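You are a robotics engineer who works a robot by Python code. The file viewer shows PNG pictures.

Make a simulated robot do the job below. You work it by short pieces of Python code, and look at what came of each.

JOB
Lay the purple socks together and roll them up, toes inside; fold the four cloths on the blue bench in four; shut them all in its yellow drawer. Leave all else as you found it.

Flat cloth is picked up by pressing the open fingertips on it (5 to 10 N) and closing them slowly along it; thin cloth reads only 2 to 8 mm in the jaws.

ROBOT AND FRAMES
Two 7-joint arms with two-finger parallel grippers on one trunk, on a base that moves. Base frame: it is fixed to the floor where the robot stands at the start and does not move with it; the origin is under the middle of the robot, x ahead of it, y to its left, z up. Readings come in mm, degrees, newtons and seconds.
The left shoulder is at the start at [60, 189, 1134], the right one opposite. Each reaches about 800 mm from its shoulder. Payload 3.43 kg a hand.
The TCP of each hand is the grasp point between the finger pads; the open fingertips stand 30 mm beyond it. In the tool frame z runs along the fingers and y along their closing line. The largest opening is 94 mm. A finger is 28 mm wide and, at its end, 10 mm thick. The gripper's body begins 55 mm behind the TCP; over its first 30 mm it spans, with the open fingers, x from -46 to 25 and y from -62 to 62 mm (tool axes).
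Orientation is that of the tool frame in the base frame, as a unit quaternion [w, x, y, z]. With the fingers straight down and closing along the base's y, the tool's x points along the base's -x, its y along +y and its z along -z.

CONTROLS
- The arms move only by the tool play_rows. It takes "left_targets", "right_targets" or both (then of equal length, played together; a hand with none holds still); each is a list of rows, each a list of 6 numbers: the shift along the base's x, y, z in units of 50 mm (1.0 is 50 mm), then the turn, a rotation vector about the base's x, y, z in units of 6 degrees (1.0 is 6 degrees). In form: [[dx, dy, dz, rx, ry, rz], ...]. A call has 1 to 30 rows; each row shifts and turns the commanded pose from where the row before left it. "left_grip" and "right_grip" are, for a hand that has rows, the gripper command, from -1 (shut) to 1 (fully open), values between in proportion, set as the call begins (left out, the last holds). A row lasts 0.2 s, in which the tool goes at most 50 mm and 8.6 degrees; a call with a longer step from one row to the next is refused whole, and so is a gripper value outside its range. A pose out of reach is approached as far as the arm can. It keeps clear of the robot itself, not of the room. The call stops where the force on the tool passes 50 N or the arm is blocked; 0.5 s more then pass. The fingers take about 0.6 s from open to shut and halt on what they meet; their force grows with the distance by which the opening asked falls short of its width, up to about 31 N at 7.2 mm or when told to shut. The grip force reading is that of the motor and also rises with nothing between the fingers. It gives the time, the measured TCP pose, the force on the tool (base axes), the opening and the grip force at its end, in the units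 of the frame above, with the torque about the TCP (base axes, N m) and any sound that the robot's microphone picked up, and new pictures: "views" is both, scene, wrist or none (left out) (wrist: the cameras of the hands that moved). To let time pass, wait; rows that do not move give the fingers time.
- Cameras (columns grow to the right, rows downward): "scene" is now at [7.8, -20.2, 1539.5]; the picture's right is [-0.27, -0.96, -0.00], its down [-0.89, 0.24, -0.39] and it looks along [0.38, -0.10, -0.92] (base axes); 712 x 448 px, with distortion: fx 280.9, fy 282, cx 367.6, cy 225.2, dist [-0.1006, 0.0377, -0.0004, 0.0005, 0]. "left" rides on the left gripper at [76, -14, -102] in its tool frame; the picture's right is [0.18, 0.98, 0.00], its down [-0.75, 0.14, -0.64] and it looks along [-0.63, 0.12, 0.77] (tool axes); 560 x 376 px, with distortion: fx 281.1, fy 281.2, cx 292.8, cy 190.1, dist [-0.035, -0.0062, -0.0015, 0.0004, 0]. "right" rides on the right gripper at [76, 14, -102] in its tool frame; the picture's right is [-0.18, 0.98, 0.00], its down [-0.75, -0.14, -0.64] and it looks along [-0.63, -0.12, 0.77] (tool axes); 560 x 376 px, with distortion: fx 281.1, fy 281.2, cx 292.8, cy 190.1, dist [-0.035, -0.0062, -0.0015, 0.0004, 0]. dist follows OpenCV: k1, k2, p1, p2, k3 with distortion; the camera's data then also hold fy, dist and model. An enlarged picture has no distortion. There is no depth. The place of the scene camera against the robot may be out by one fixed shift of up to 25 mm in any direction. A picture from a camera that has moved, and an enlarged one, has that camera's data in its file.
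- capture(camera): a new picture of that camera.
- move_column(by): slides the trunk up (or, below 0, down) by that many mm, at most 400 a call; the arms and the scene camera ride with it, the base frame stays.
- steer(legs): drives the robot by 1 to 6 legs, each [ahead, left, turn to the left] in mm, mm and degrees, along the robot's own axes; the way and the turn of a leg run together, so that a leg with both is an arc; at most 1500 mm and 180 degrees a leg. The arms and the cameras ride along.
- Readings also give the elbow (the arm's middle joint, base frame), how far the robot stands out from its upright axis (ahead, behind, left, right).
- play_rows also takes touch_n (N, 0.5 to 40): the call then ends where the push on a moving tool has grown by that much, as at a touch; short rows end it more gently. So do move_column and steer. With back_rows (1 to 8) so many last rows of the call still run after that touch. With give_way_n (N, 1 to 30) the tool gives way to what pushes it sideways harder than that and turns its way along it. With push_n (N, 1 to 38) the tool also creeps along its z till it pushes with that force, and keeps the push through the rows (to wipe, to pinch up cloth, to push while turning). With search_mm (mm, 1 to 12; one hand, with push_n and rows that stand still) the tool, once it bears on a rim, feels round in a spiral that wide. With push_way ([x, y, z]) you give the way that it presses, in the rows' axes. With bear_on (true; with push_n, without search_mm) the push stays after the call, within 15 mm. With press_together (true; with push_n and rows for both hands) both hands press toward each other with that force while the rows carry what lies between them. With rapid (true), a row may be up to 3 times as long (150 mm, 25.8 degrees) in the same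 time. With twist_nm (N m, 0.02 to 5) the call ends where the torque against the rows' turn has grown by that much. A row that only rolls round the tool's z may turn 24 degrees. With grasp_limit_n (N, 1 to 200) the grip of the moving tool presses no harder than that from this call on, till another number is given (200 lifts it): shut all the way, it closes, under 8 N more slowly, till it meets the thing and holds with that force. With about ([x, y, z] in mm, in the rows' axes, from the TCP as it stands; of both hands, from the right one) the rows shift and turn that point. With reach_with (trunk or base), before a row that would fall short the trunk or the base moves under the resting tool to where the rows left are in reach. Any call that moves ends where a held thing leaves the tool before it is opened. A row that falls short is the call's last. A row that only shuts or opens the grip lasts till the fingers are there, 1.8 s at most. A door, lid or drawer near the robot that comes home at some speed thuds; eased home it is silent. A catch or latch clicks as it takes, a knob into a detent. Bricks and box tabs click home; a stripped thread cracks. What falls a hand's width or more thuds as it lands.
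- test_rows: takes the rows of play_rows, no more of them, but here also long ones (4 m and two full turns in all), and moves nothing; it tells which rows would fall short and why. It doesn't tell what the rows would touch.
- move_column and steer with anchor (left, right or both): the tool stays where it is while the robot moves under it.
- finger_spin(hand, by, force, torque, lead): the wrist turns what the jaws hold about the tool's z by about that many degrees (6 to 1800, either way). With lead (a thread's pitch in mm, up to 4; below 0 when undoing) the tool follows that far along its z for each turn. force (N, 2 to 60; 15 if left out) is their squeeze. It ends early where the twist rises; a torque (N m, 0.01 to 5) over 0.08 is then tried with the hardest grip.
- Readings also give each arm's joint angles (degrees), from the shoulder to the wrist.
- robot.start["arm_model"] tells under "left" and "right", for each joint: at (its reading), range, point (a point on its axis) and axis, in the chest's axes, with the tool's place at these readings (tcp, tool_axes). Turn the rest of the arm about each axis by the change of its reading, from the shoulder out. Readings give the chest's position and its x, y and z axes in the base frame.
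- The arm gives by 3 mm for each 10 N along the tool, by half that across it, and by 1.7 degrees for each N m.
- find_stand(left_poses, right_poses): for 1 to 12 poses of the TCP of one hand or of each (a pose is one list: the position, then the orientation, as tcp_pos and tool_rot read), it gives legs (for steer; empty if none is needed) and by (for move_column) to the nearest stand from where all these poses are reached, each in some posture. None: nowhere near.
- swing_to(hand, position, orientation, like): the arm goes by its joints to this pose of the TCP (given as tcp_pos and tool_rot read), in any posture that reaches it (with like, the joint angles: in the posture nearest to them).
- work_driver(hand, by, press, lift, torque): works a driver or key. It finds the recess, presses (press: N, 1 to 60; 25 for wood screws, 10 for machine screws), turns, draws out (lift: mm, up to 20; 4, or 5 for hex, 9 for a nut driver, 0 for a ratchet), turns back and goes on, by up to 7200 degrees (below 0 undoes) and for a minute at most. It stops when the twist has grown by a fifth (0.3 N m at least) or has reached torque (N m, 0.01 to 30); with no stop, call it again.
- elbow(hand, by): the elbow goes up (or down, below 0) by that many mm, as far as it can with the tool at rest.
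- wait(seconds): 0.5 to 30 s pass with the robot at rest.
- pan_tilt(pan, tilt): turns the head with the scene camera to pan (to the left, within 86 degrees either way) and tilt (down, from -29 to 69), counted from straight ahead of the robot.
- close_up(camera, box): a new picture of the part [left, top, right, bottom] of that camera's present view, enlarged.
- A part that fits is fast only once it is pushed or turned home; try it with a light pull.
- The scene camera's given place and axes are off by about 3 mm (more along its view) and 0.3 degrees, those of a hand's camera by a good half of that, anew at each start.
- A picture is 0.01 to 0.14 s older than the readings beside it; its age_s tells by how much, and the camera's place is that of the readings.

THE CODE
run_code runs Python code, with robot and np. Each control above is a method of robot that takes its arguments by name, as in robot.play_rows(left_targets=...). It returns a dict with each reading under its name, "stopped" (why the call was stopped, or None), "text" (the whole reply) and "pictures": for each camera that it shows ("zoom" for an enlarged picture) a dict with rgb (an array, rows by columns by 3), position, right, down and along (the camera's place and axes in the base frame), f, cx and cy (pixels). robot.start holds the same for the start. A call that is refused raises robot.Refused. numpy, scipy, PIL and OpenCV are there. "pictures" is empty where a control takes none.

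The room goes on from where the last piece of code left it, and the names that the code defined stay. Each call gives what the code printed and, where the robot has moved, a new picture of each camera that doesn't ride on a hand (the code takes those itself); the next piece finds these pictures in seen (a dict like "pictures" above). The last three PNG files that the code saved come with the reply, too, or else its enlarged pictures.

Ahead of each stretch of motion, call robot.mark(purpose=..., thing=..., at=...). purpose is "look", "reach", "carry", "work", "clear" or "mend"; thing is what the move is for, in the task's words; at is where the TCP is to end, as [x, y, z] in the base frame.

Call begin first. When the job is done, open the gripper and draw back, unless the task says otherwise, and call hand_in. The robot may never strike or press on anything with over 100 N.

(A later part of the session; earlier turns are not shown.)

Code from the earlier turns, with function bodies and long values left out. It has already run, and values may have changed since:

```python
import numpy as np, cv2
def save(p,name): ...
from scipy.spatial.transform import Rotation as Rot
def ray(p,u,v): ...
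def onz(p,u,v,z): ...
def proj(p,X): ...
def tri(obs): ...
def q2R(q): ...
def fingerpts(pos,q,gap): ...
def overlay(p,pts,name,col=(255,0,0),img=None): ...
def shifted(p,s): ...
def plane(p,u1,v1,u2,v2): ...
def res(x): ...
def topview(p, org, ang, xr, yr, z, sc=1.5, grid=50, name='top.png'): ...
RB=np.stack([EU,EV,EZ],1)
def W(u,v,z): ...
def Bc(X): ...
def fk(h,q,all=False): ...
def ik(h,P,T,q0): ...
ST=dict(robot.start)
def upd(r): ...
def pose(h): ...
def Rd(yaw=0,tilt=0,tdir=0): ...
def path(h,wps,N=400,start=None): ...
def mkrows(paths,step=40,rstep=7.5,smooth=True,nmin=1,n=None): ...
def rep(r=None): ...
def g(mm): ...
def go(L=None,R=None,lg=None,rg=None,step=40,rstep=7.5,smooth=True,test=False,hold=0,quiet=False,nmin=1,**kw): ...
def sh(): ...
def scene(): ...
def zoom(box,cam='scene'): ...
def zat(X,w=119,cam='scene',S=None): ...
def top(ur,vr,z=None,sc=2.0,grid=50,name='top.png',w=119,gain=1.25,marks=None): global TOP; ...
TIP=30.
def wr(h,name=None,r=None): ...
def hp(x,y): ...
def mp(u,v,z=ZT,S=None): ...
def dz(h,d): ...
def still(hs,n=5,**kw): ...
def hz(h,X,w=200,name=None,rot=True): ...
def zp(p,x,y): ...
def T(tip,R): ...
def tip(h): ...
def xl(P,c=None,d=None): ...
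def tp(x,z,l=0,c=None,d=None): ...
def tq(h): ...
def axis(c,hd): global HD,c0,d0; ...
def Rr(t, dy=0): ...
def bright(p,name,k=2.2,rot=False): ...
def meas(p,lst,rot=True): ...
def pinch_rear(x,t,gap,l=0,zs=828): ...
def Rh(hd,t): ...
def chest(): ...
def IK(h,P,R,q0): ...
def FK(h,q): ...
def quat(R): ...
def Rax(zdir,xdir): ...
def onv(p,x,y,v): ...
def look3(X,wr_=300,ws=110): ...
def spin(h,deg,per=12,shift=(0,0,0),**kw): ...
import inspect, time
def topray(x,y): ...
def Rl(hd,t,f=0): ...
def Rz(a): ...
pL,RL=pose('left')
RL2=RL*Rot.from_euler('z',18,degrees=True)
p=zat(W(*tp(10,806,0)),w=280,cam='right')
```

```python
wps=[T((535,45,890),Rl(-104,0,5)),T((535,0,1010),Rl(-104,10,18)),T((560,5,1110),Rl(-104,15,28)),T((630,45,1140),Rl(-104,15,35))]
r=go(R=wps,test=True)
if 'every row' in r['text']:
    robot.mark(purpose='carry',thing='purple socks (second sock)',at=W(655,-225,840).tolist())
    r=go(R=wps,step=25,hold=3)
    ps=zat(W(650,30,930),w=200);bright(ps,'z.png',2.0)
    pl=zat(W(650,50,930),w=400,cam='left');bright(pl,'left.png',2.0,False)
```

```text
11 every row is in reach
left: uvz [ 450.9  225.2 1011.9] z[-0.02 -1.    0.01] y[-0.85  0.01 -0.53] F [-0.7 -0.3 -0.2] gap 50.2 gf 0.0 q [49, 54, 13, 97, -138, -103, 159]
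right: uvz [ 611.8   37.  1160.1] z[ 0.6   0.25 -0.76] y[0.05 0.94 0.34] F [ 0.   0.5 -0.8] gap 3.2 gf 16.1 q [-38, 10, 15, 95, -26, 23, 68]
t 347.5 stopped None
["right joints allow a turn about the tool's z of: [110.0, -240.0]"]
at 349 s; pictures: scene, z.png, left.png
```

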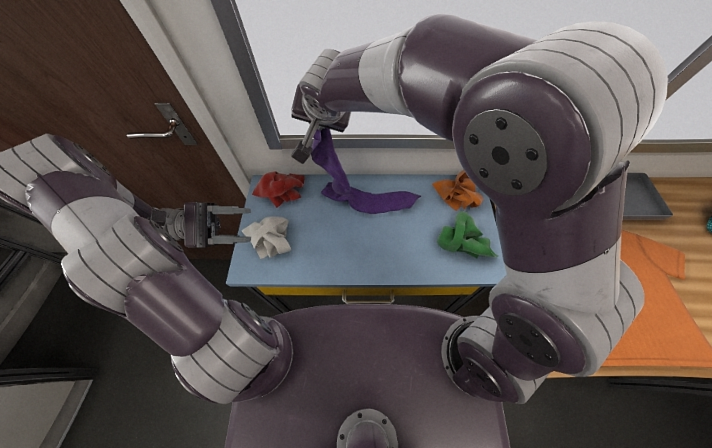

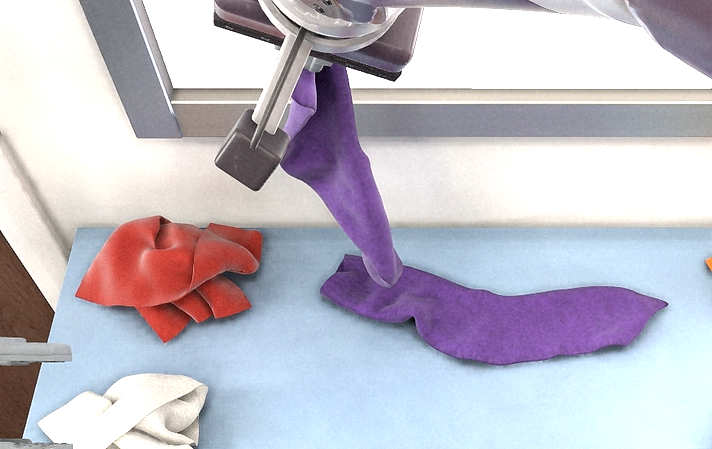

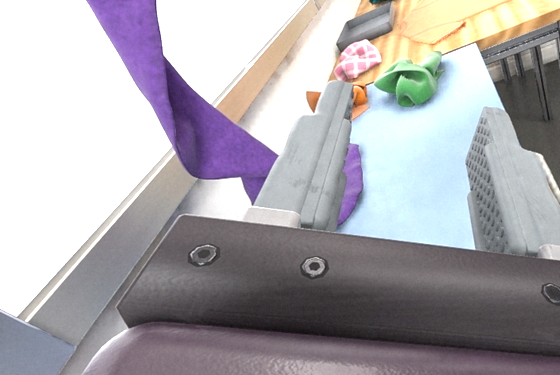

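```python
top((560,770),(-260,130),sc=2.8,grid=25,name='top.png',w=100,gain=1.9,z=797)
ps=zat(W(640,40,980),w=150);bright(ps,'z.png',2.2)
pl=zat(W(650,40,980),w=400,cam='left');bright(pl,'left.png',2.0,False)
```

```text
at 354 s; pictures: top.png, z.png, left.png
```

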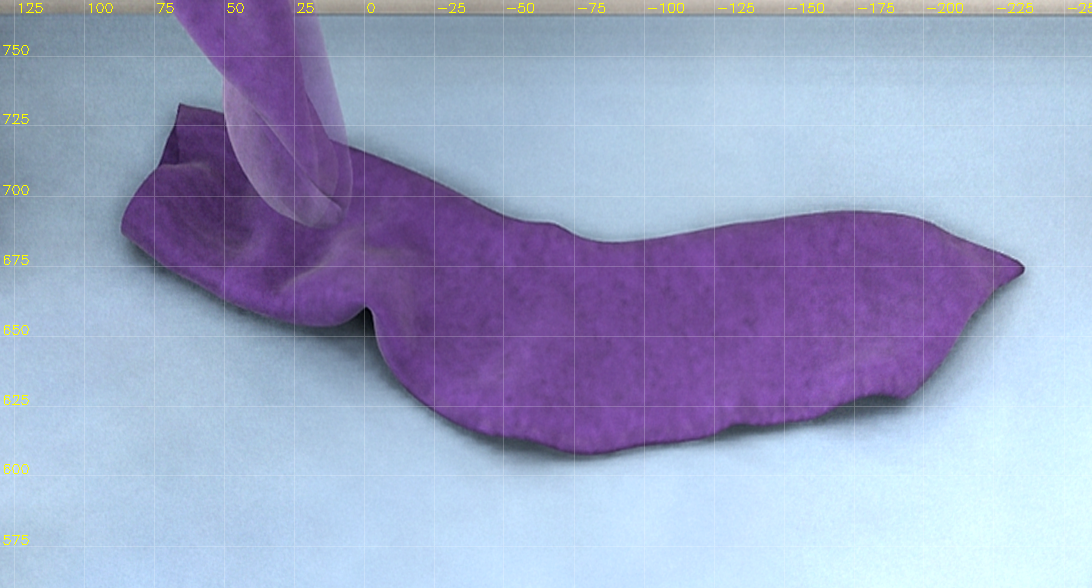

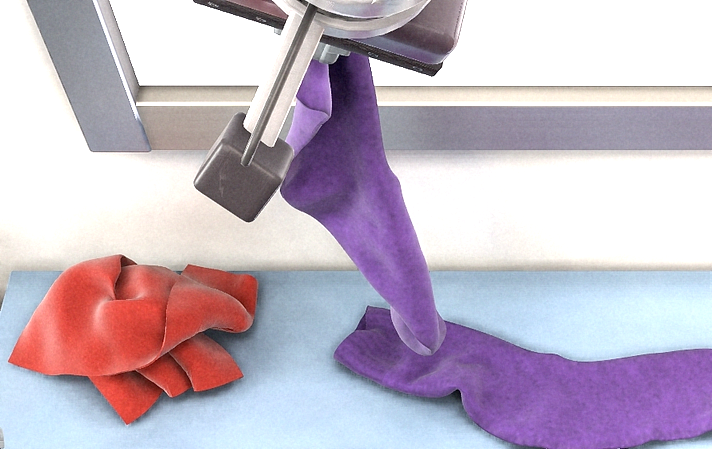

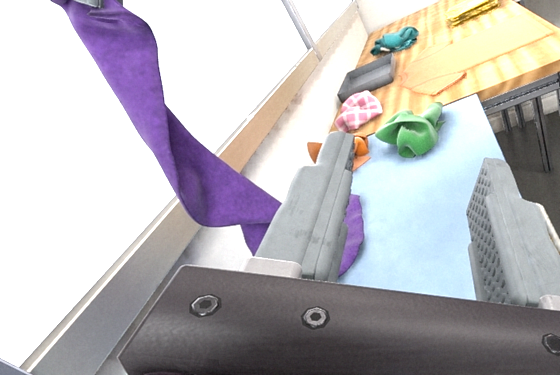

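```python
wps=[T((665,70,1132),Rh(-135,40))]
r=go(R=wps,test=True)
if 'every row' in r['text']:
    r=go(R=wps,step=12,rstep=5,hold=4)
    time.sleep(2.2)
    ps=zat(W(670,60,950),w=170);bright(ps,'z.png',2.2)
    pl=zat(W(670,60,980),w=400,cam='left');bright(pl,'left.png',2.0,False)
    pr=zat(W(670,60,950),w=400,cam='right');bright(pr,'right.png',2.0,True)
```

```text
6 every row is in reach
left: uvz [ 450.8  225.1 1012. ] z[-0.02 -1.    0.01] y[-0.85  0.01 -0.53] F [-0.6 -0.1 -0.2] gap 50.2 gf 0.1 q [49, 54, 13, 97, -138, -103, 159]
right: uvz [ 652.    57.1 1154.9] z[ 0.45  0.46 -0.76] y[0.54 0.54 0.65] F [-1.1  0.2 -0.8] gap 3.2 gf 16.3 q [-30, 20, 12, 85, 23, 26, 57]
t 357.0 stopped None
["right joints allow a turn about the tool's z of: [110.0, -230.0]"]
at 357 s; pictures: scene, z.png, left.png, right.png
```

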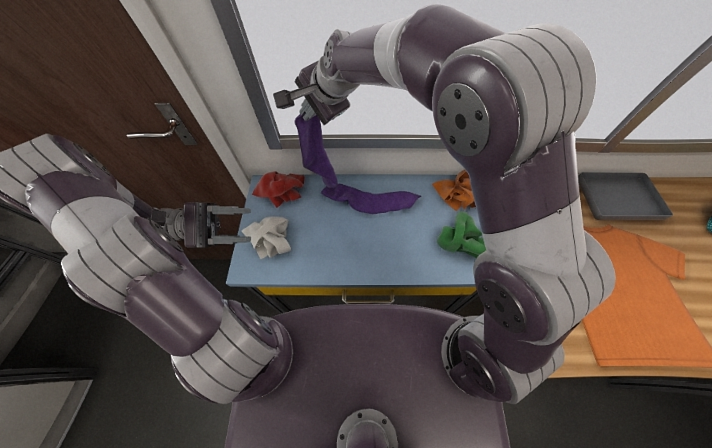

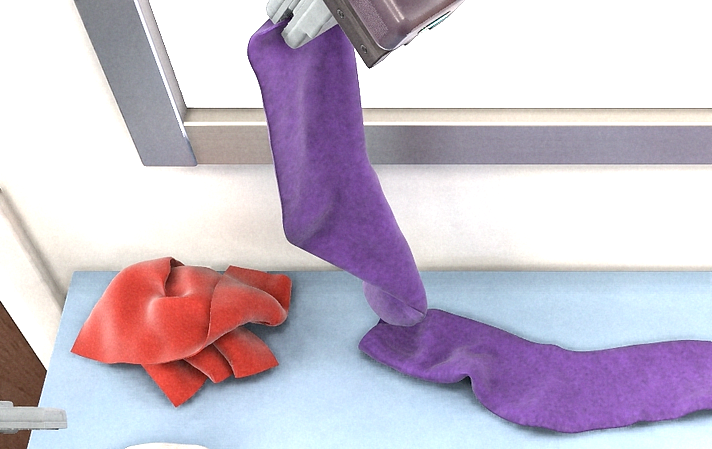

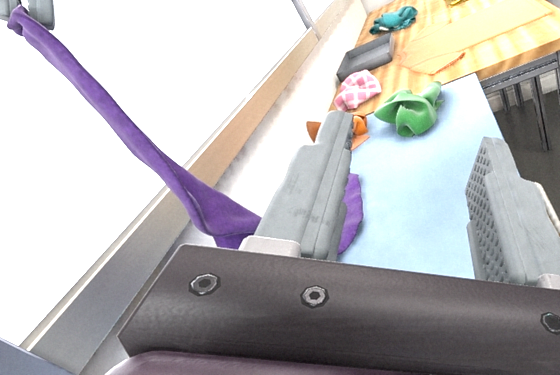

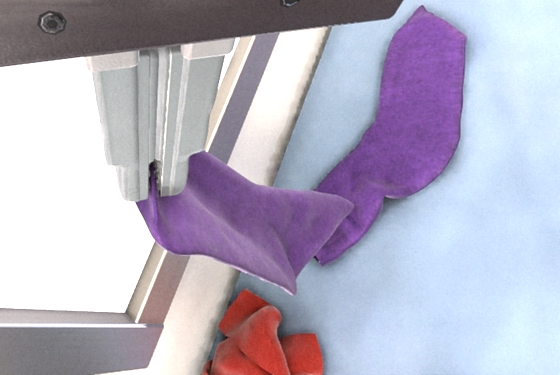

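```python
axis((663,-221),97.6)
wps=[T((672,68,1105),Rh(-135,40)),T((666,18,1048),Rh(-130,37)),T((654,-32,995),Rh(-115,32)),T((648,-82,943),Rh(-95,27)),T((655,-140,880),Rh(-83,20))]
r=go(R=wps,test=True)
if 'every row' in r['text']:
    r=go(R=wps,step=16,rstep=5)
    top((560,770),(-260,130),sc=2.8,grid=25,name='top.png',w=100,gain=1.9,z=797)
    pr=zat(W(655,-100,810),w=420,cam='right');bright(pr,'right.png',2.0,True)
```

```text
10 every row is in reach
left: uvz [ 450.6  225.2 1012.1] z[-0.02 -1.    0.01] y[-0.85  0.01 -0.53] F [-0.4 -0.4 -0.2] gap 50.2 gf 0.0 q [49, 54, 13, 97, -138, -103, 159]
right: uvz [ 655.3 -150.7  907.7] z[-0.04  0.34 -0.94] y[-0.11  0.93  0.34] F [-1.1  0.2 -0.4] gap 3.2 gf 16.5 q [-3, 41, 29, 68, 28, 47, -24]
t 362.0 stopped None
["right joints allow a turn about the tool's z of: [190.0, -150.0]"]
at 362 s; pictures: scene, top.png, right.png
```

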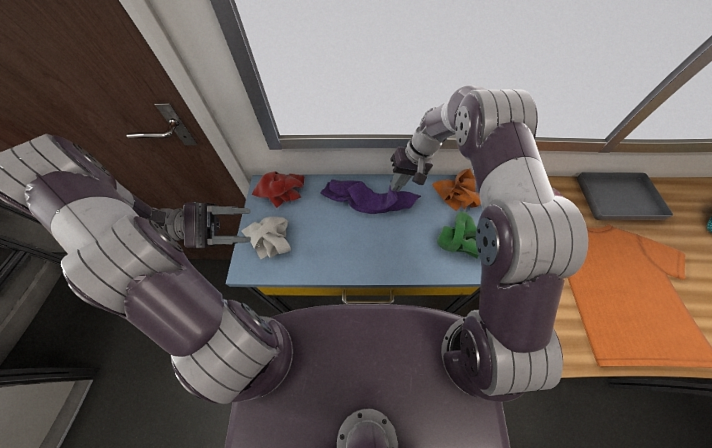

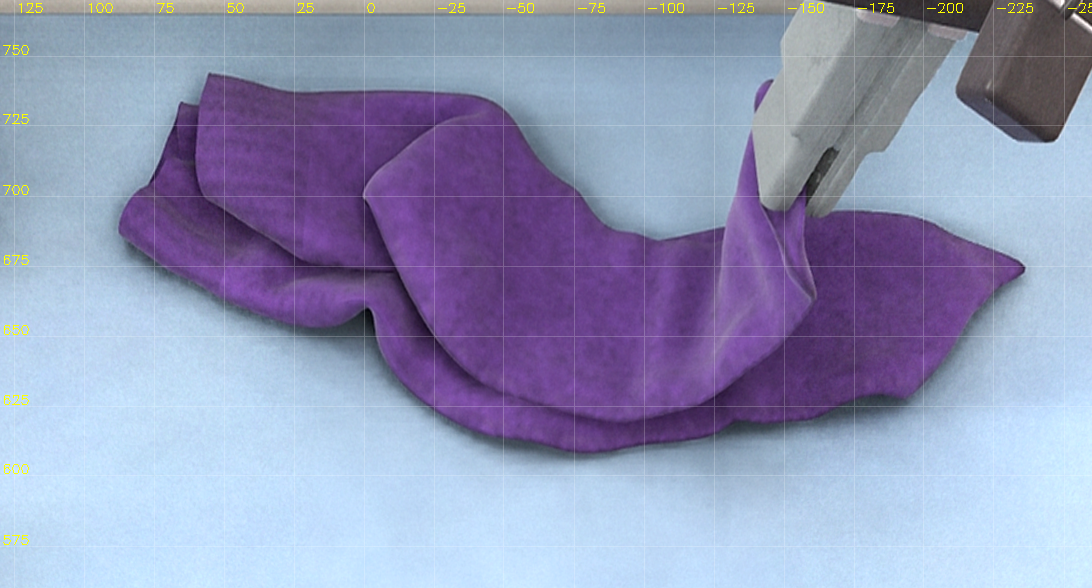

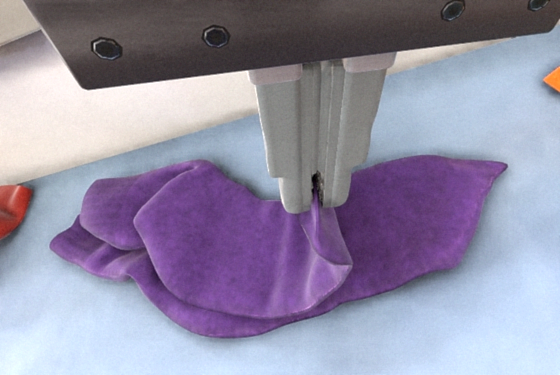

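```python
r=go(R=[T((656,-178,842),Rh(-82.4,17)),T((658,-199,818),Rh(-82.4,14))],step=12,quiet=True)
bright(zat(W(655,-190,810),w=300,cam='right'),'a.png',2.0,True)
robot.mark(purpose='clear',thing='purple socks (second sock)',at=W(655,-185,890).tolist())
still(['right'],3,rg=50,quiet=True)
r=go(R=[T((658,-203,848),Rh(-82.4,8)),T((656,-185,858),Rh(-82.4,0))],step=14)
top((560,770),(-260,130),sc=2.8,grid=25,name='top.png',w=100,gain=1.9,z=797)
p=zat(W(655,-180,810),w=300,cam='right');bright(p,'b.png',2.0,True)
```

```text
left: uvz [ 450.7  225.4 1011.9] z[-0.02 -1.    0.01] y[-0.85  0.01 -0.53] F [-0.4 -0.3  0.1] gap 50.2 gf 0.2 q [49, 54, 13, 97, -138, -103, 159]
right: uvz [ 655.7 -184.6  888.6] z[ 0.01 -0.   -1.  ] y[-0.13  0.99 -0.  ] F [-0.5  0.  -0.5] gap 50.2 gf 0.1 q [-8, 41, 28, 70, 0, 40, 0]
t 366.4 stopped None
["right joints allow a turn about the tool's z of: [170.0, -170.0]"]
at 366 s; pictures: scene, a.png, top.png, b.png
```

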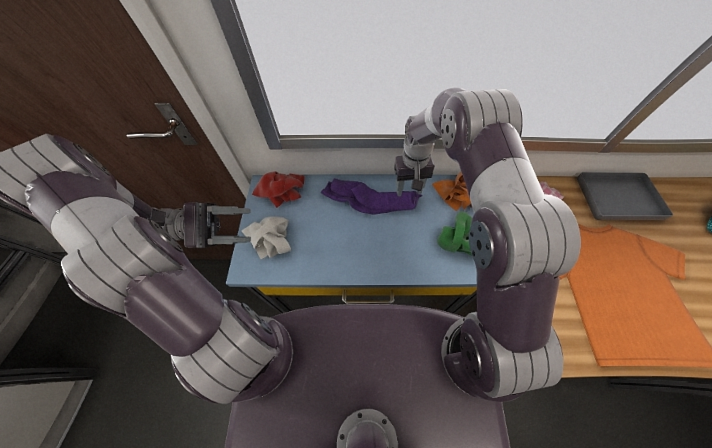

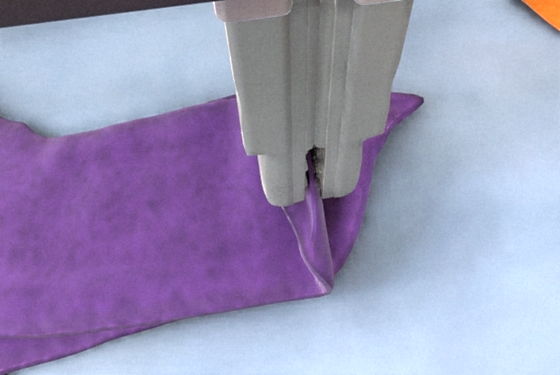

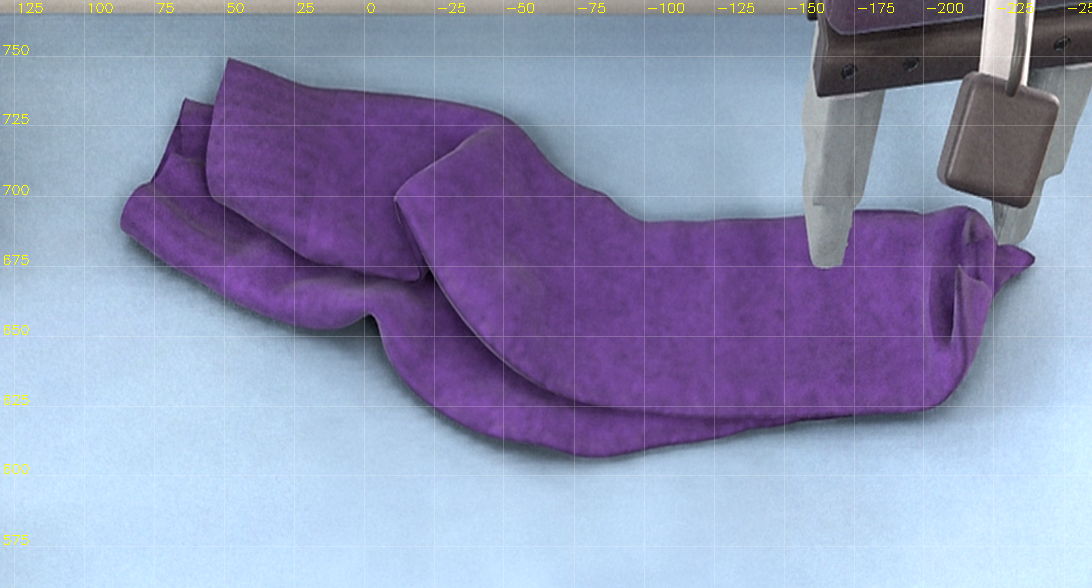

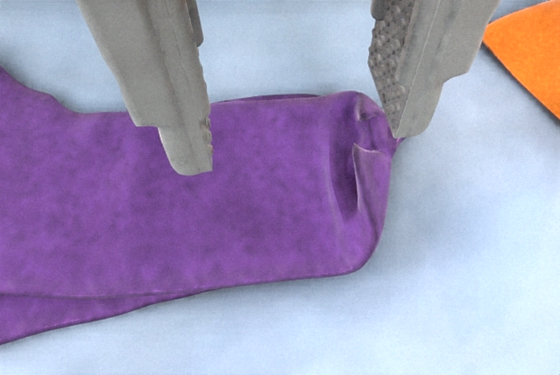

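```python
meas(p,[('near1',(340,274),808),('near2',(170,298),808),('far1',(330,97),808),('far2',(100,113),808),('curlbase',(335,180),808),('curl',(385,200),815)])
n1=Bc(onz(p,*zp(p,340,274),808));n2=Bc(onz(p,*zp(p,170,298),808));f1=Bc(onz(p,*zp(p,330,97),808));f2=Bc(onz(p,*zp(p,100,113),808))
print((n1+f1)/2,(n2+f2)/2)
```

```text
near1 [ 623. -199.  808.] [26.9 36.9]
near2 [ 619. -143.  808.] [83.  33.6]
far1 [ 692. -203.  808.] [ 13.8 -31.3]
far2 [ 690. -108.  808.] [108.7 -41.4]
curlbase [ 656. -201.  808.] [20.6  4.7]
curl [ 644. -217.  815.] [ 6.3 18. ]
[ 657.50794237 -201.18731475  808.        ] [ 654.16355065 -125.48419118  808.        ]
at 366 s; pictures: none, as the robot has not moved
```

```python
axis((657.5,-226),92)
robot.mark(purpose='reach',thing='purple socks (toes)',at=W(*tp(45,838,-6)).tolist())
r=go(R=[T(tp(46,835,-6),Rh(-88,0)),T(tp(46,814,-6),Rh(-88,0))],rg=18,step=10,quiet=True)
still(['right'],3,rg=52,quiet=True)
r=go(R=[T(tp(45,803,-6),Rh(-88,0))],step=4,touch_n=3,quiet=True)
r=still(['right'],2,push_n=7);tq('right');print(tip('right'))
p=zat(W(*tp(40,810,0)),w=240,cam='right');bright(p,'a.png',2.0,True)
bright(zat(W(*tp(40,800,0)),w=80),'z.png',2.2)
```

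```text
left: uvz [ 450.4  225.2 1012.1] z[-0.02 -1.    0.01] y[-0.85  0.01 -0.53] F [-0.7 -0.2 -0.2] gap 50.2 gf 0.1 q [49, 54, 13, 97, -138, -103, 159]
right: uvz [ 662.1 -180.3  840. ] z[ 0. -0. -1.] y[-0.04  1.   -0.  ] F [-0.6  1.4  6.3] gap 52.1 gf 0.1 q [-8, 49, 28, 64, 0, 38, 6]
t 375.4 stopped None
["right joints allow a turn about the tool's z of: [160.0, -170.0]"]
right tool F [ 0.6  1.4 -6.3] T [ 0.234  0.005 -0.   ] load at y -37.1
[ 662.10069378 -180.43030451  810.0002399 ]
at 375 s; pictures: scene, a.png, z.png
```

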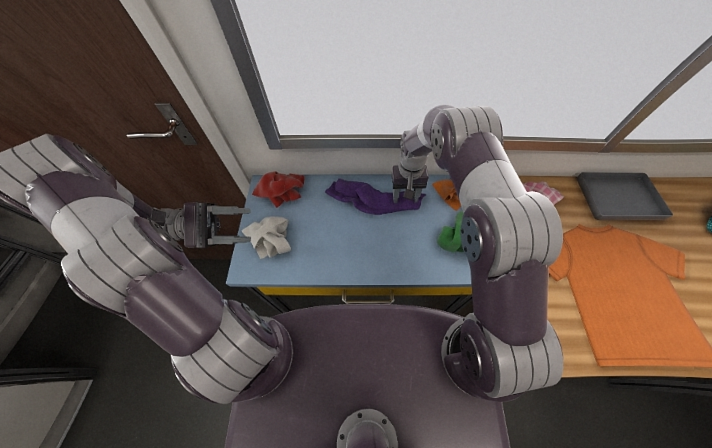

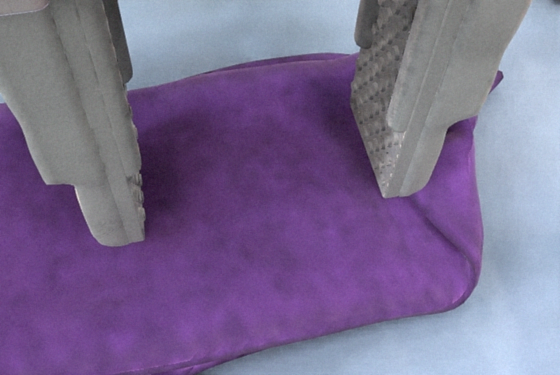

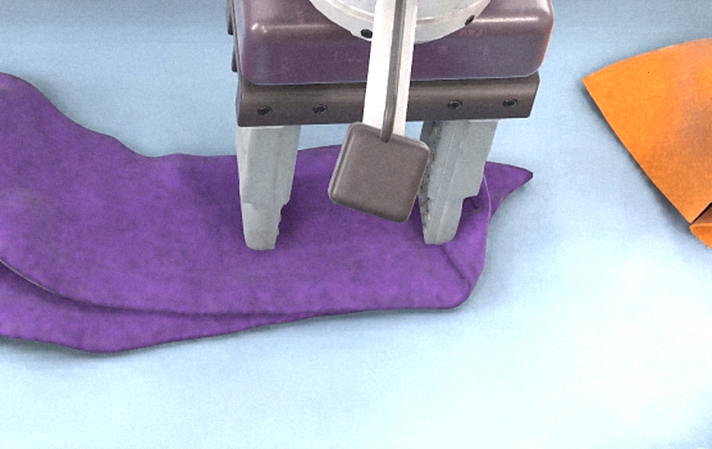

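```python
def lean(h,hd,deg,n=2,**kw):
    "lean the hand's body toward heading hd about the fingertip"
    d=RB@np.array([np.cos(np.radians(hd)),np.sin(np.radians(hd)),0]);ax=np.cross([0,0,1],d)
    z=pose(h)[1].as_matrix()[:,2];rv=ax*np.radians(deg);sh_=-np.cross(rv,z*TIP)
    row=np.r_[sh_/n/50,ax*deg/n/6].tolist()
    return upd(robot.play_rows(**{h+'_targets':[row]*n+[[0]*6]*2},**kw))
lean('right',92,2.2,push_n=7);tq('right');print(tip('right'))
```

```text
right tool F [ 0.1  0.4 -7.1] T [-0.076  0.057 -0.022] load at y 10.6
[ 662.11073147 -180.35218774  809.71445055]
at 376 s; pictures: scene
```

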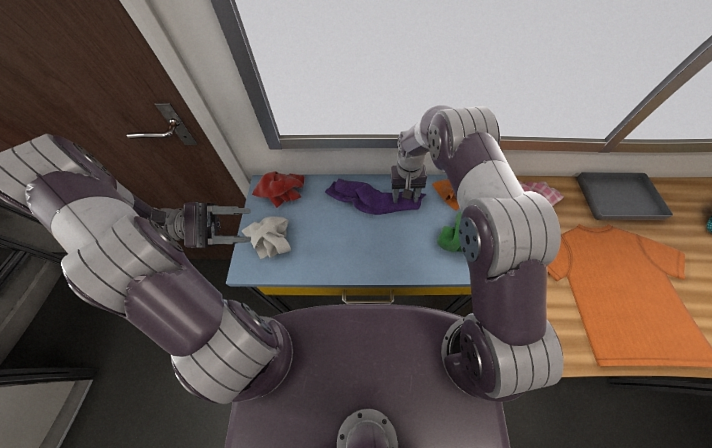

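```python
r=still(['right'],6,rg=0,grasp_limit_n=15,push_n=7);tq('right')
bright(zat(W(*tp(45,815,0)),w=240,cam='right'),'a.png',2.0,True)
robot.mark(purpose='work',thing='purple socks (roll up from the toes)',at=W(455,-40,1025).tolist())
r=go(R=[T(tp(52,850,-4),Rh(-90,0))],step=14)
bright(zat(W(*tp(50,835,0)),w=300,cam='right'),'b.png',2.0,True)
bright(zat(W(*tp(50,820,0)),w=80),'z.png',2.2)
```

```text
left: uvz [ 450.5  225.2 1012.1] z[-0.02 -1.    0.01] y[-0.85  0.01 -0.53] F [-0.4 -0.3 -0.1] gap 50.2 gf 0.1 q [49, 54, 13, 97, -138, -103, 159]
right: uvz [ 663.1 -179.6  839.4] z[-0.01 -0.03 -1.  ] y[-0.04  1.   -0.03] F [-0.4 -0.5  6.9] gap 8.4 gf 16.3 q [-9, 50, 28, 64, -3, 39, 9]
t 379.8 stopped None
["right joints allow a turn about the tool's z of: [160.0, -180.0]"]
right tool F [ 0.4 -0.7 -6.9] T [ 0.073  0.091 -0.023] load at y -10.6
left: uvz [ 450.8  225.2 1012.1] z[-0.02 -1.    0.01] y[-0.85  0.01 -0.53] F [-0.6 -0.4 -0.3] gap 50.2 gf 0.1 q [49, 54, 13, 97, -138, -103, 159]
right: uvz [ 658.1 -173.7  876.3] z[ 0. -0. -1.] y[ 0.  1. -0.] F [ 0.   0.4 -0.4] gap 8.4 gf 16.2 q [-9, 44, 28, 68, 0, 40, 9]
t 381.0 stopped None
["right joints allow a turn about the tool's z of: [160.0, -180.0]"]
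at 381 s; pictures: scene, a.png, b.png, z.png
```

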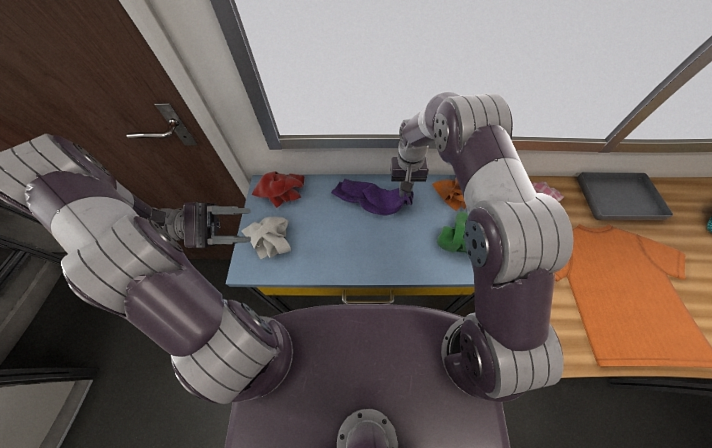

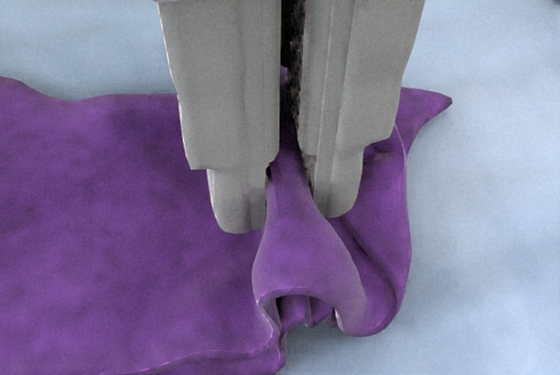

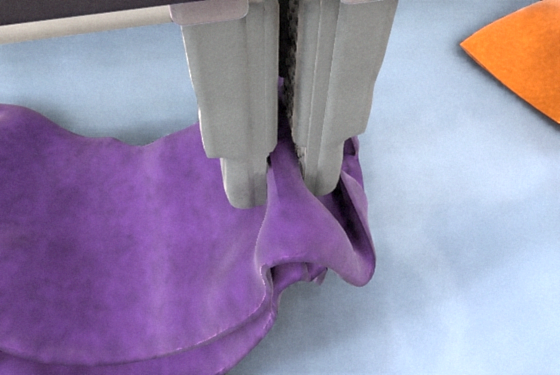

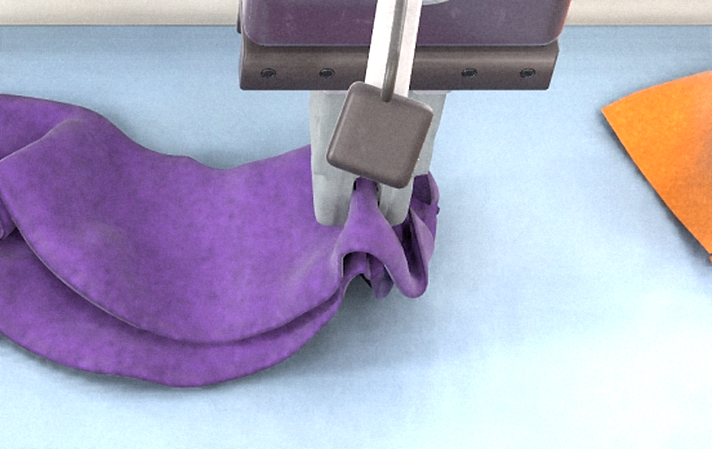

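```python
wps=[T((635,-135,940),Rl(-105,0,5)),T((575,-75,1065),Rl(-140,12,8)),T((500,-45,1045),Rh(-170,12)),T((455,-40,998),Rh(-180,8))]
r=go(R=wps,test=True)
if 'every row' in r['text']:
    r=go(R=wps,step=24,hold=2)
    time.sleep(1.5)
    bright(zat(W(460,-30,960),w=130),'z.png',2.2)
    pl=zat(W(455,-20,990),w=300,cam='left');bright(pl,'left.png',2.0,False)
    pr=zat(W(455,-20,980),w=340,cam='right');bright(pr,'right.png',2.0,True)
```

```text
14 every row is in reach
left: uvz [ 450.8  225.1 1012. ] z[-0.02 -1.    0.01] y[-0.85  0.01 -0.53] F [-0.2 -0.5 -0.4] gap 50.2 gf 0.0 q [49, 54, 13, 97, -138, -103, 159]
right: uvz [ 451.1  -40.1 1028.4] z[ 0.14 -0.   -0.99] y[0.99 0.   0.14] F [-0.2  0.2 -0.2] gap 7.8 gf 13.8 q [-42, -3, 35, 106, -9, 36, 138]
t 385.3 stopped None
["right joints allow a turn about the tool's z of: [30.0, -310.0]"]
at 386 s; pictures: scene, z.png, left.png, right.png
```

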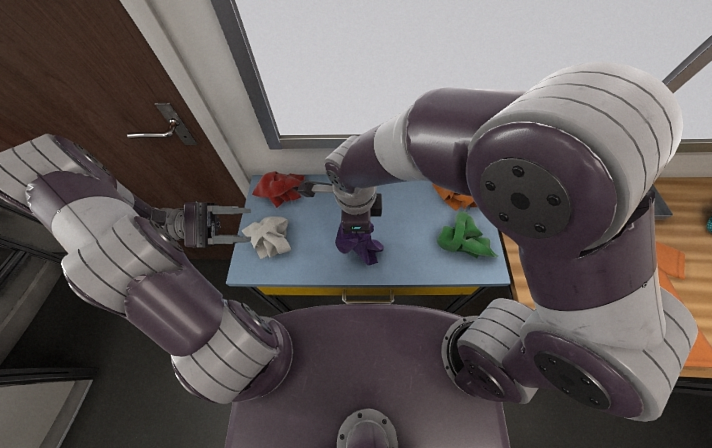

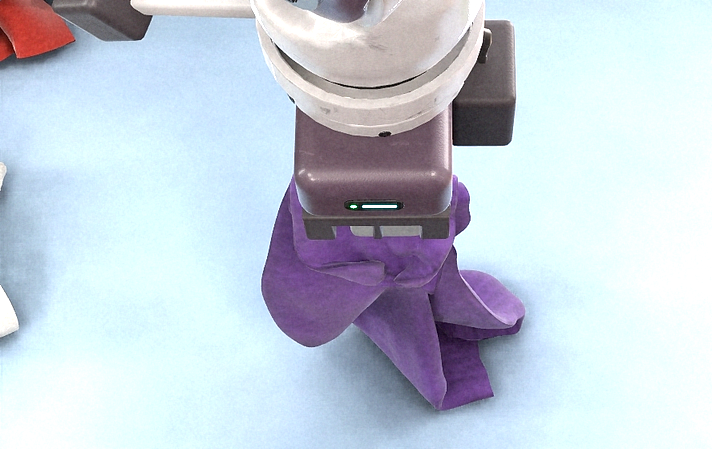

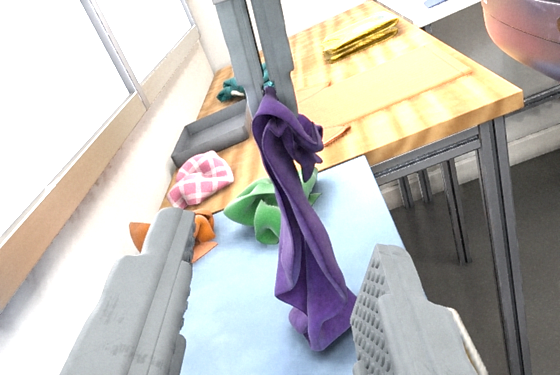

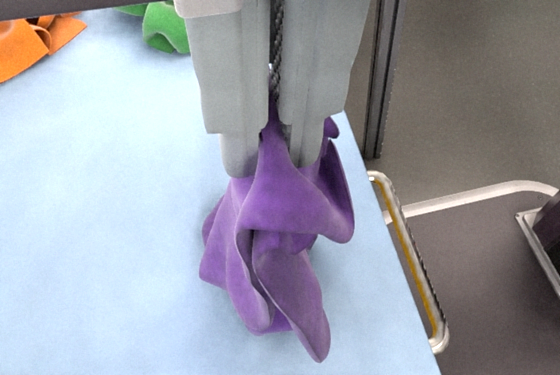

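```python
pl=zat(W(455,-20,995),w=110,cam='left');bright(pl,'left.png',2.6,False)
pr=zat(W(455,-15,990),w=180,cam='right');bright(pr,'right.png',2.2,True)
for nm,P in [('tipR',W(*tip('right'))),('edge',W(455,-26,998))]:
    print(nm,proj(pl,P).round(0),np.array(zp(pr,*proj(pr,P)[0])).round(0))
```

```text
tipR [[274. 154.]] [243.  29.]
edge [[276. 172.]] [259. 103.]
at 386 s; pictures: left.png, right.png
```

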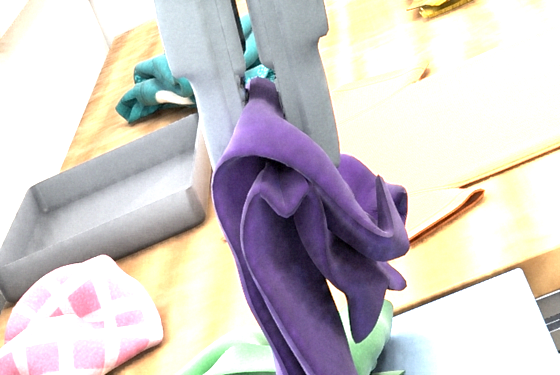

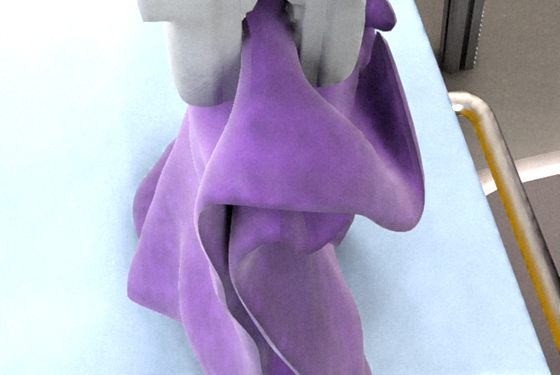

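```python
for nm,a,b in [('Bapex',(228,160),(207,205)),('Bmid',(300,185),(290,210)),('Bcorner',(400,252),(408,230)),('Aapex',(250,193),(236,255)),('Anotch',(287,215),(312,250)),('jaw',(262,85),(270,0))]:
    X,e=tri([(pl,*a),(pr,*zp(pr,*b))]);print(nm,Bc(X).round(0),e)
print(tip('right'))
```

```text
Bapex [ 464.   -8. 1009.] [1.2, 1.2]
Bmid [452.  -8. 998.] [2.2, 2.2]
Bcorner [434.  -7. 975.] [1.0, 1.0]
Aapex [ 461.   -2. 1002.] [1.4, 1.4]
Anotch [453.  -2. 994.] [1.1, 1.1]
jaw [ 451.  -35. 1015.] [1.2, 1.2]
[455.16053677 -40.16588656 998.67490886]
at 386 s; pictures: none, as the robot has not moved
```

```python
def RLs(roll,pitch=0,yaw=0):
    "left hand level, pointing to -v; pitch>0 tips down"
    return Rot.from_rotvec(RB@np.array([1,0,0])*np.radians(pitch))*Rz(yaw)*Rax([0,-1,0],[0,0,1])*Rot.from_euler('z',roll,degrees=True)
print((RB.T@RLs(8,10).as_matrix()).round(2))
wps=[(W(456,70,984),RLs(12)),(W(456.5,-15,979),RLs(8))]
r=go(L=wps,test=True)
if 'every row' in r['text']:
    robot.mark(purpose='reach',thing='purple socks (toe fold)',at=wps[-1][0].tolist())
    r=go(L=wps,lg=80,step=22)
    pl=zat(W(455,-25,990),w=260,cam='left');bright(pl,'left.png',2.2,False)
    pr=zat(W(455,-15,990),w=300,cam='right');bright(pr,'right.png',2.0,True)
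    bright(zat(W(455,-20,990),w=90),'z.png',2.2)
```

```text
[[-0.14 -0.99 -0.  ]
 [-0.17  0.02 -0.98]
 [ 0.98 -0.14 -0.17]]
7 every row is in reach
left: uvz [455.6 -15.9 979.6] z[-0. -1. -0.] y[-0.99  0.   -0.15] F [-0.7  0.1 -0.1] gap 80.2 gf 0.1 q [13, 49, 24, 116, -103, -88, 162]
right: uvz [ 451.4  -40.8 1028.7] z[ 0.14  0.   -0.99] y[0.99 0.   0.14] F [ 0.  -0.1 -0.9] gap 7.8 gf 13.8 q [-42, -3, 35, 106, -9, 36, 138]
t 388.8 stopped None
["left joints allow a turn about the tool's z of: [360.0, -10.0]"]
at 389 s; pictures: scene, left.png, right.png, z.png
```

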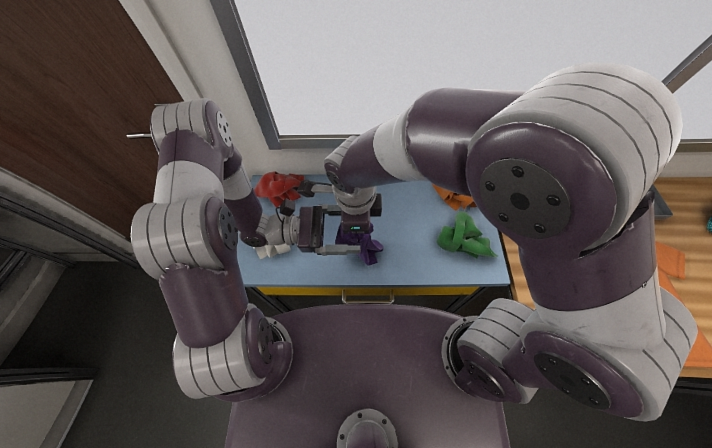

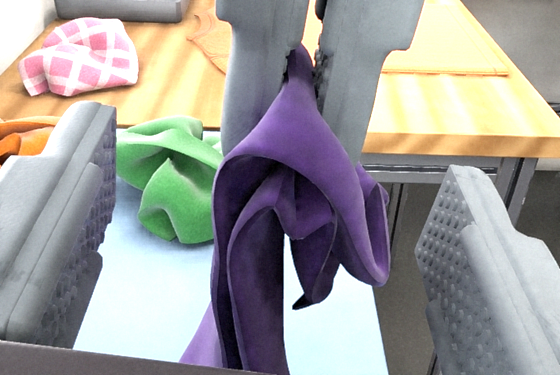

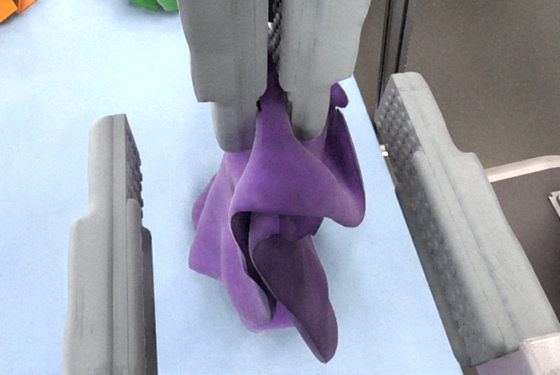

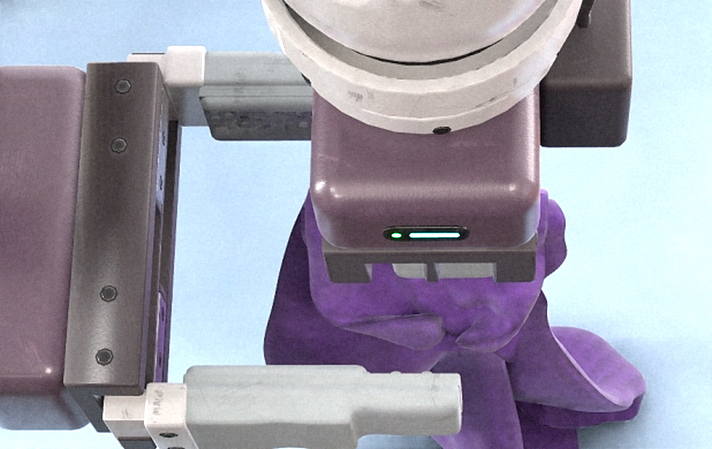

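```python
P,R=pose('left')
for nm,xy in [('Rnear',(352,166)),('Rfar',(224,152))]:
    for v in(-25,-28):
        X=W(*onv(pl,*xy,v));print(nm,v,(R.inv().apply(X-P)).round(1))
for nm,a,b in [('Lfar',(113,106),(124,115)),('Lnear',(447,168),(392,76)),('Rnear',(352,166),(320,137)),('Rfar',(224,152),(222,147))]:
    X,e=tri([(pl,*a),(pr,*zp(pr,*b))]);print(nm,R.inv().apply(X-P).round(1),e)
```

```text
Rnear -25 [18.8 12.7  9.1]
Rnear -28 [17.2 13.4 12.1]
Rfar -25 [ 16.9 -14.    9.1]
Rfar -28 [ 15.3 -14.   12.1]
Lfar [ 11.2 -42.   33.4] [0.5, 0.5]
Lnear [10.6 43.7 33.3] [1.4, 1.4]
Rnear [16.9 13.9 12.7] [0.4, 0.4]
Rfar [ 13.1 -14.1  16.4] [0.0, 0.0]
at 389 s; pictures: none, as the robot has not moved
```

```python
r=still(['left'],6,lg=0,grasp_limit_n=20)
if 4<ST['left_finger_gap']<14:
    robot.mark(purpose='clear',thing='purple socks',at=W(451,-55,1095).tolist())
    still(['right'],2,rg=50,quiet=True)
    go(R=[T((455,-52,1065),Rh(-180,8))],rg=66,step=22)
pl=zat(W(455,-25,990),w=260,cam='left');bright(pl,'left.png',2.2,False)
pr=zat(W(455,-35,980),w=260,cam='right');bright(pr,'right.png',2.0,True)
bright(zat(W(455,-30,970),w=90),'z.png',2.2)
```

```text
left: uvz [456.4 -15.3 979.5] z[-0. -1.  0.] y[-0.99  0.   -0.14] F [-0.4  0.9 -0.1] gap 11.8 gf 17.5 q [13, 49, 24, 116, -103, -88, 163]
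right: uvz [ 451.4  -40.8 1029. ] z[ 0.14  0.   -0.99] y[0.99 0.   0.14] F [ 0.4 -1.3  0.5] gap 7.8 gf 14.6 q [-42, -3, 35, 106, -9, 37, 138]
t 392.5 stopped None
["left joints allow a turn about the tool's z of: [360.0, -10.0]"]
left: uvz [456.3 -15.8 979.6] z[-0. -1. -0.] y[-0.99  0.   -0.14] F [-0.3 -0.4 -0.2] gap 11.8 gf 17.0 q [13, 48, 27, 114, -103, -88, 163]
right: uvz [ 451.3  -51.7 1093.9] z[ 0.14 -0.   -0.99] y[ 0.99 -0.01  0.14] F [-0.1 -0.  -0.8] gap 65.5 gf 0.1 q [-40, -8, 28, 107, -7, 47, 135]
t 394.8 stopped None
["right joints allow a turn about the tool's z of: [30.0, -300.0]"]
at 395 s; pictures: scene, left.png, right.png, z.png
```

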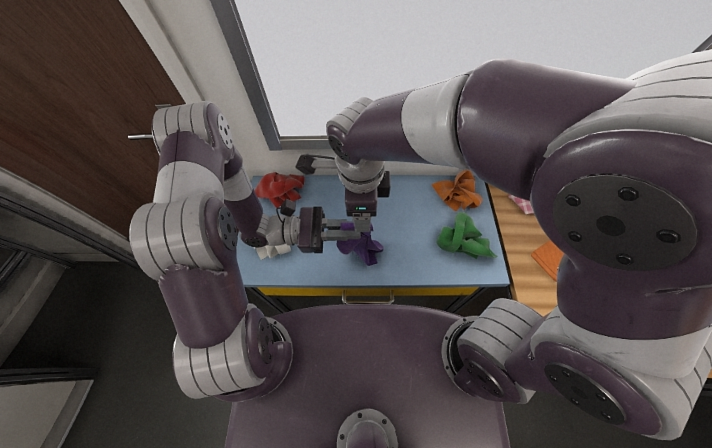

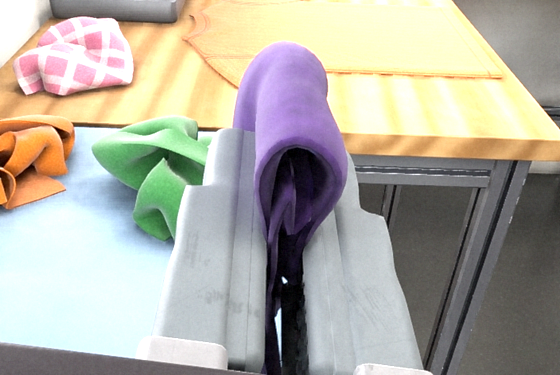

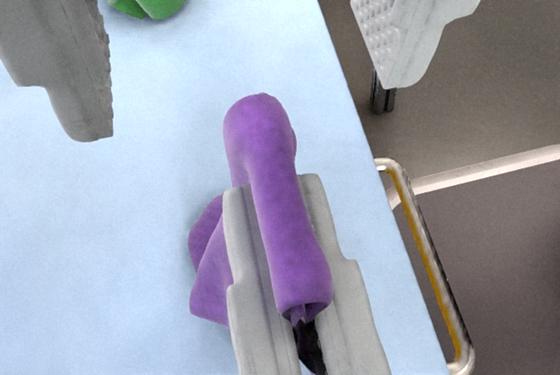

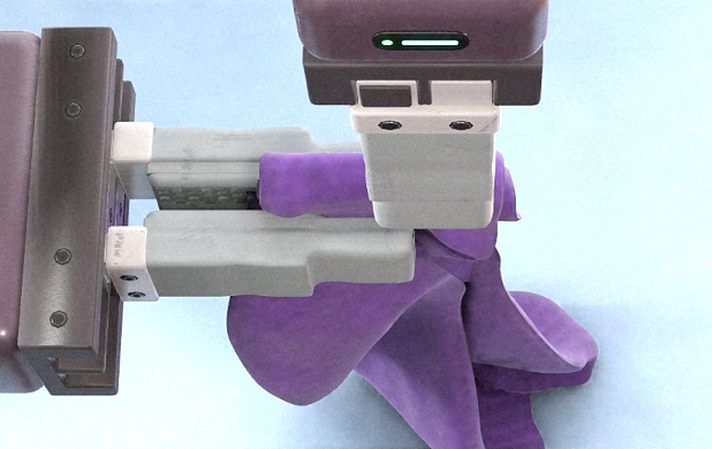

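```python
robot.mark(purpose='work',thing='purple socks (roll up)',at=pose('left')[0].tolist())
spin('left',190,per=14)
pr=zat(W(460,-35,970),w=300,cam='right');bright(pr,'right.png',2.0,True)
bright(zat(W(455,-30,950),w=100),'z.png',2.2)
pl=wr('left')
```

```text
left: uvz [456.7 -15.3 979.6] z[-0. -1.  0.] y[ 0.95 -0.    0.31] F [-0.5 -0.4  0.2] gap 10.3 gf 18.6 q [13, 32, 53, 96, -103, -90, -20]
right: uvz [ 451.3  -52.  1094.3] z[ 0.14 -0.   -0.99] y[ 0.99 -0.01  0.14] F [ 0.2  0.4 -0.8] gap 65.5 gf 0.0 q [-40, -8, 28, 107, -7, 47, 135]
t 398.4 stopped None
["left joints allow a turn about the tool's z of: [170.0, -200.0]"]
at 401 s; pictures: scene, right.png, z.png, left.png
```

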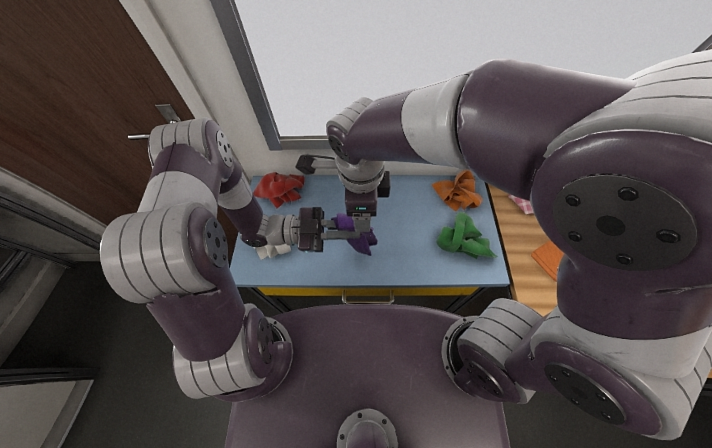

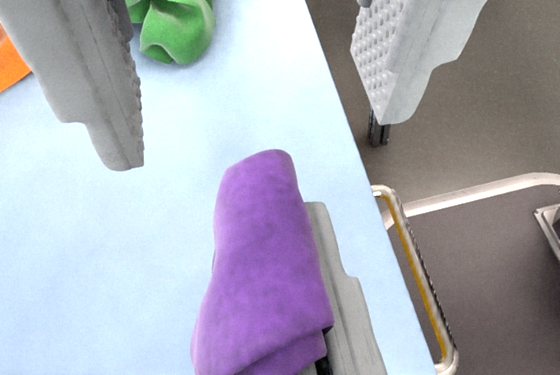

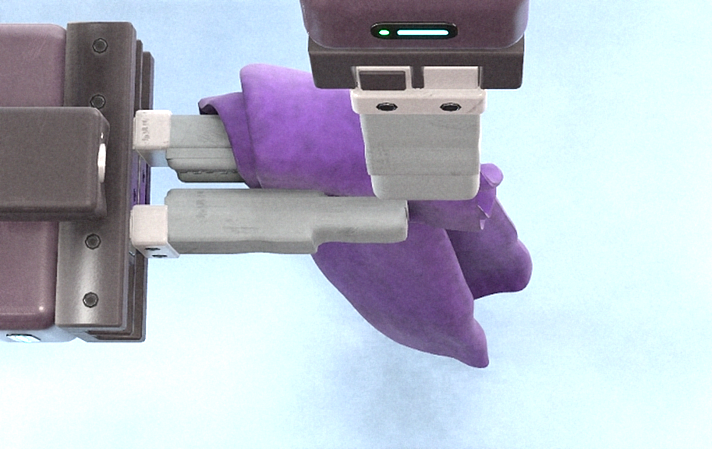

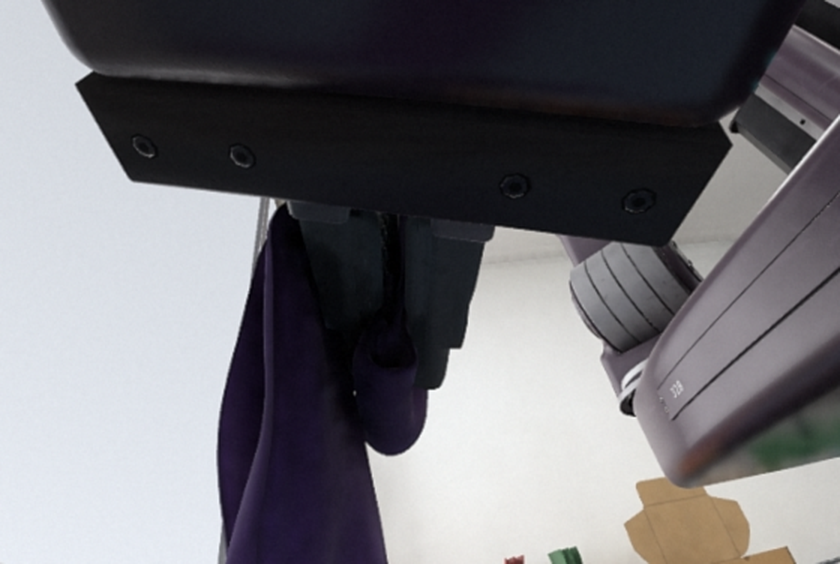

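```python
spin('left',162,per=14)
time.sleep(1)
pr=zat(W(460,-35,970),w=300,cam='right');bright(pr,'right.png',2.0,True)
ps=zat(W(455,-30,950),w=100);bright(ps,'z.png',2.2)
pl=zat(W(455,-25,980),w=340,cam='left');bright(pl,'left.png',2.2,False)
```

```text
left: uvz [456.  -15.4 979.6] z[-0.01 -1.    0.  ] y[-1.    0.01 -0.  ] F [-0.2 -0.5 -0.6] gap 10.3 gf 18.1 q [13, 15, 81, 74, -103, -92, -171]
right: uvz [ 451.1  -52.  1094.3] z[ 0.14 -0.   -0.99] y[ 0.99 -0.01  0.14] F [ 0.2  0.2 -0.3] gap 65.5 gf 0.0 q [-40, -8, 28, 107, -7, 47, 135]
t 406.5 stopped None
["left joints allow a turn about the tool's z of: [0.0, -360.0]"]
at 407 s; pictures: scene, right.png, z.png, left.png
```

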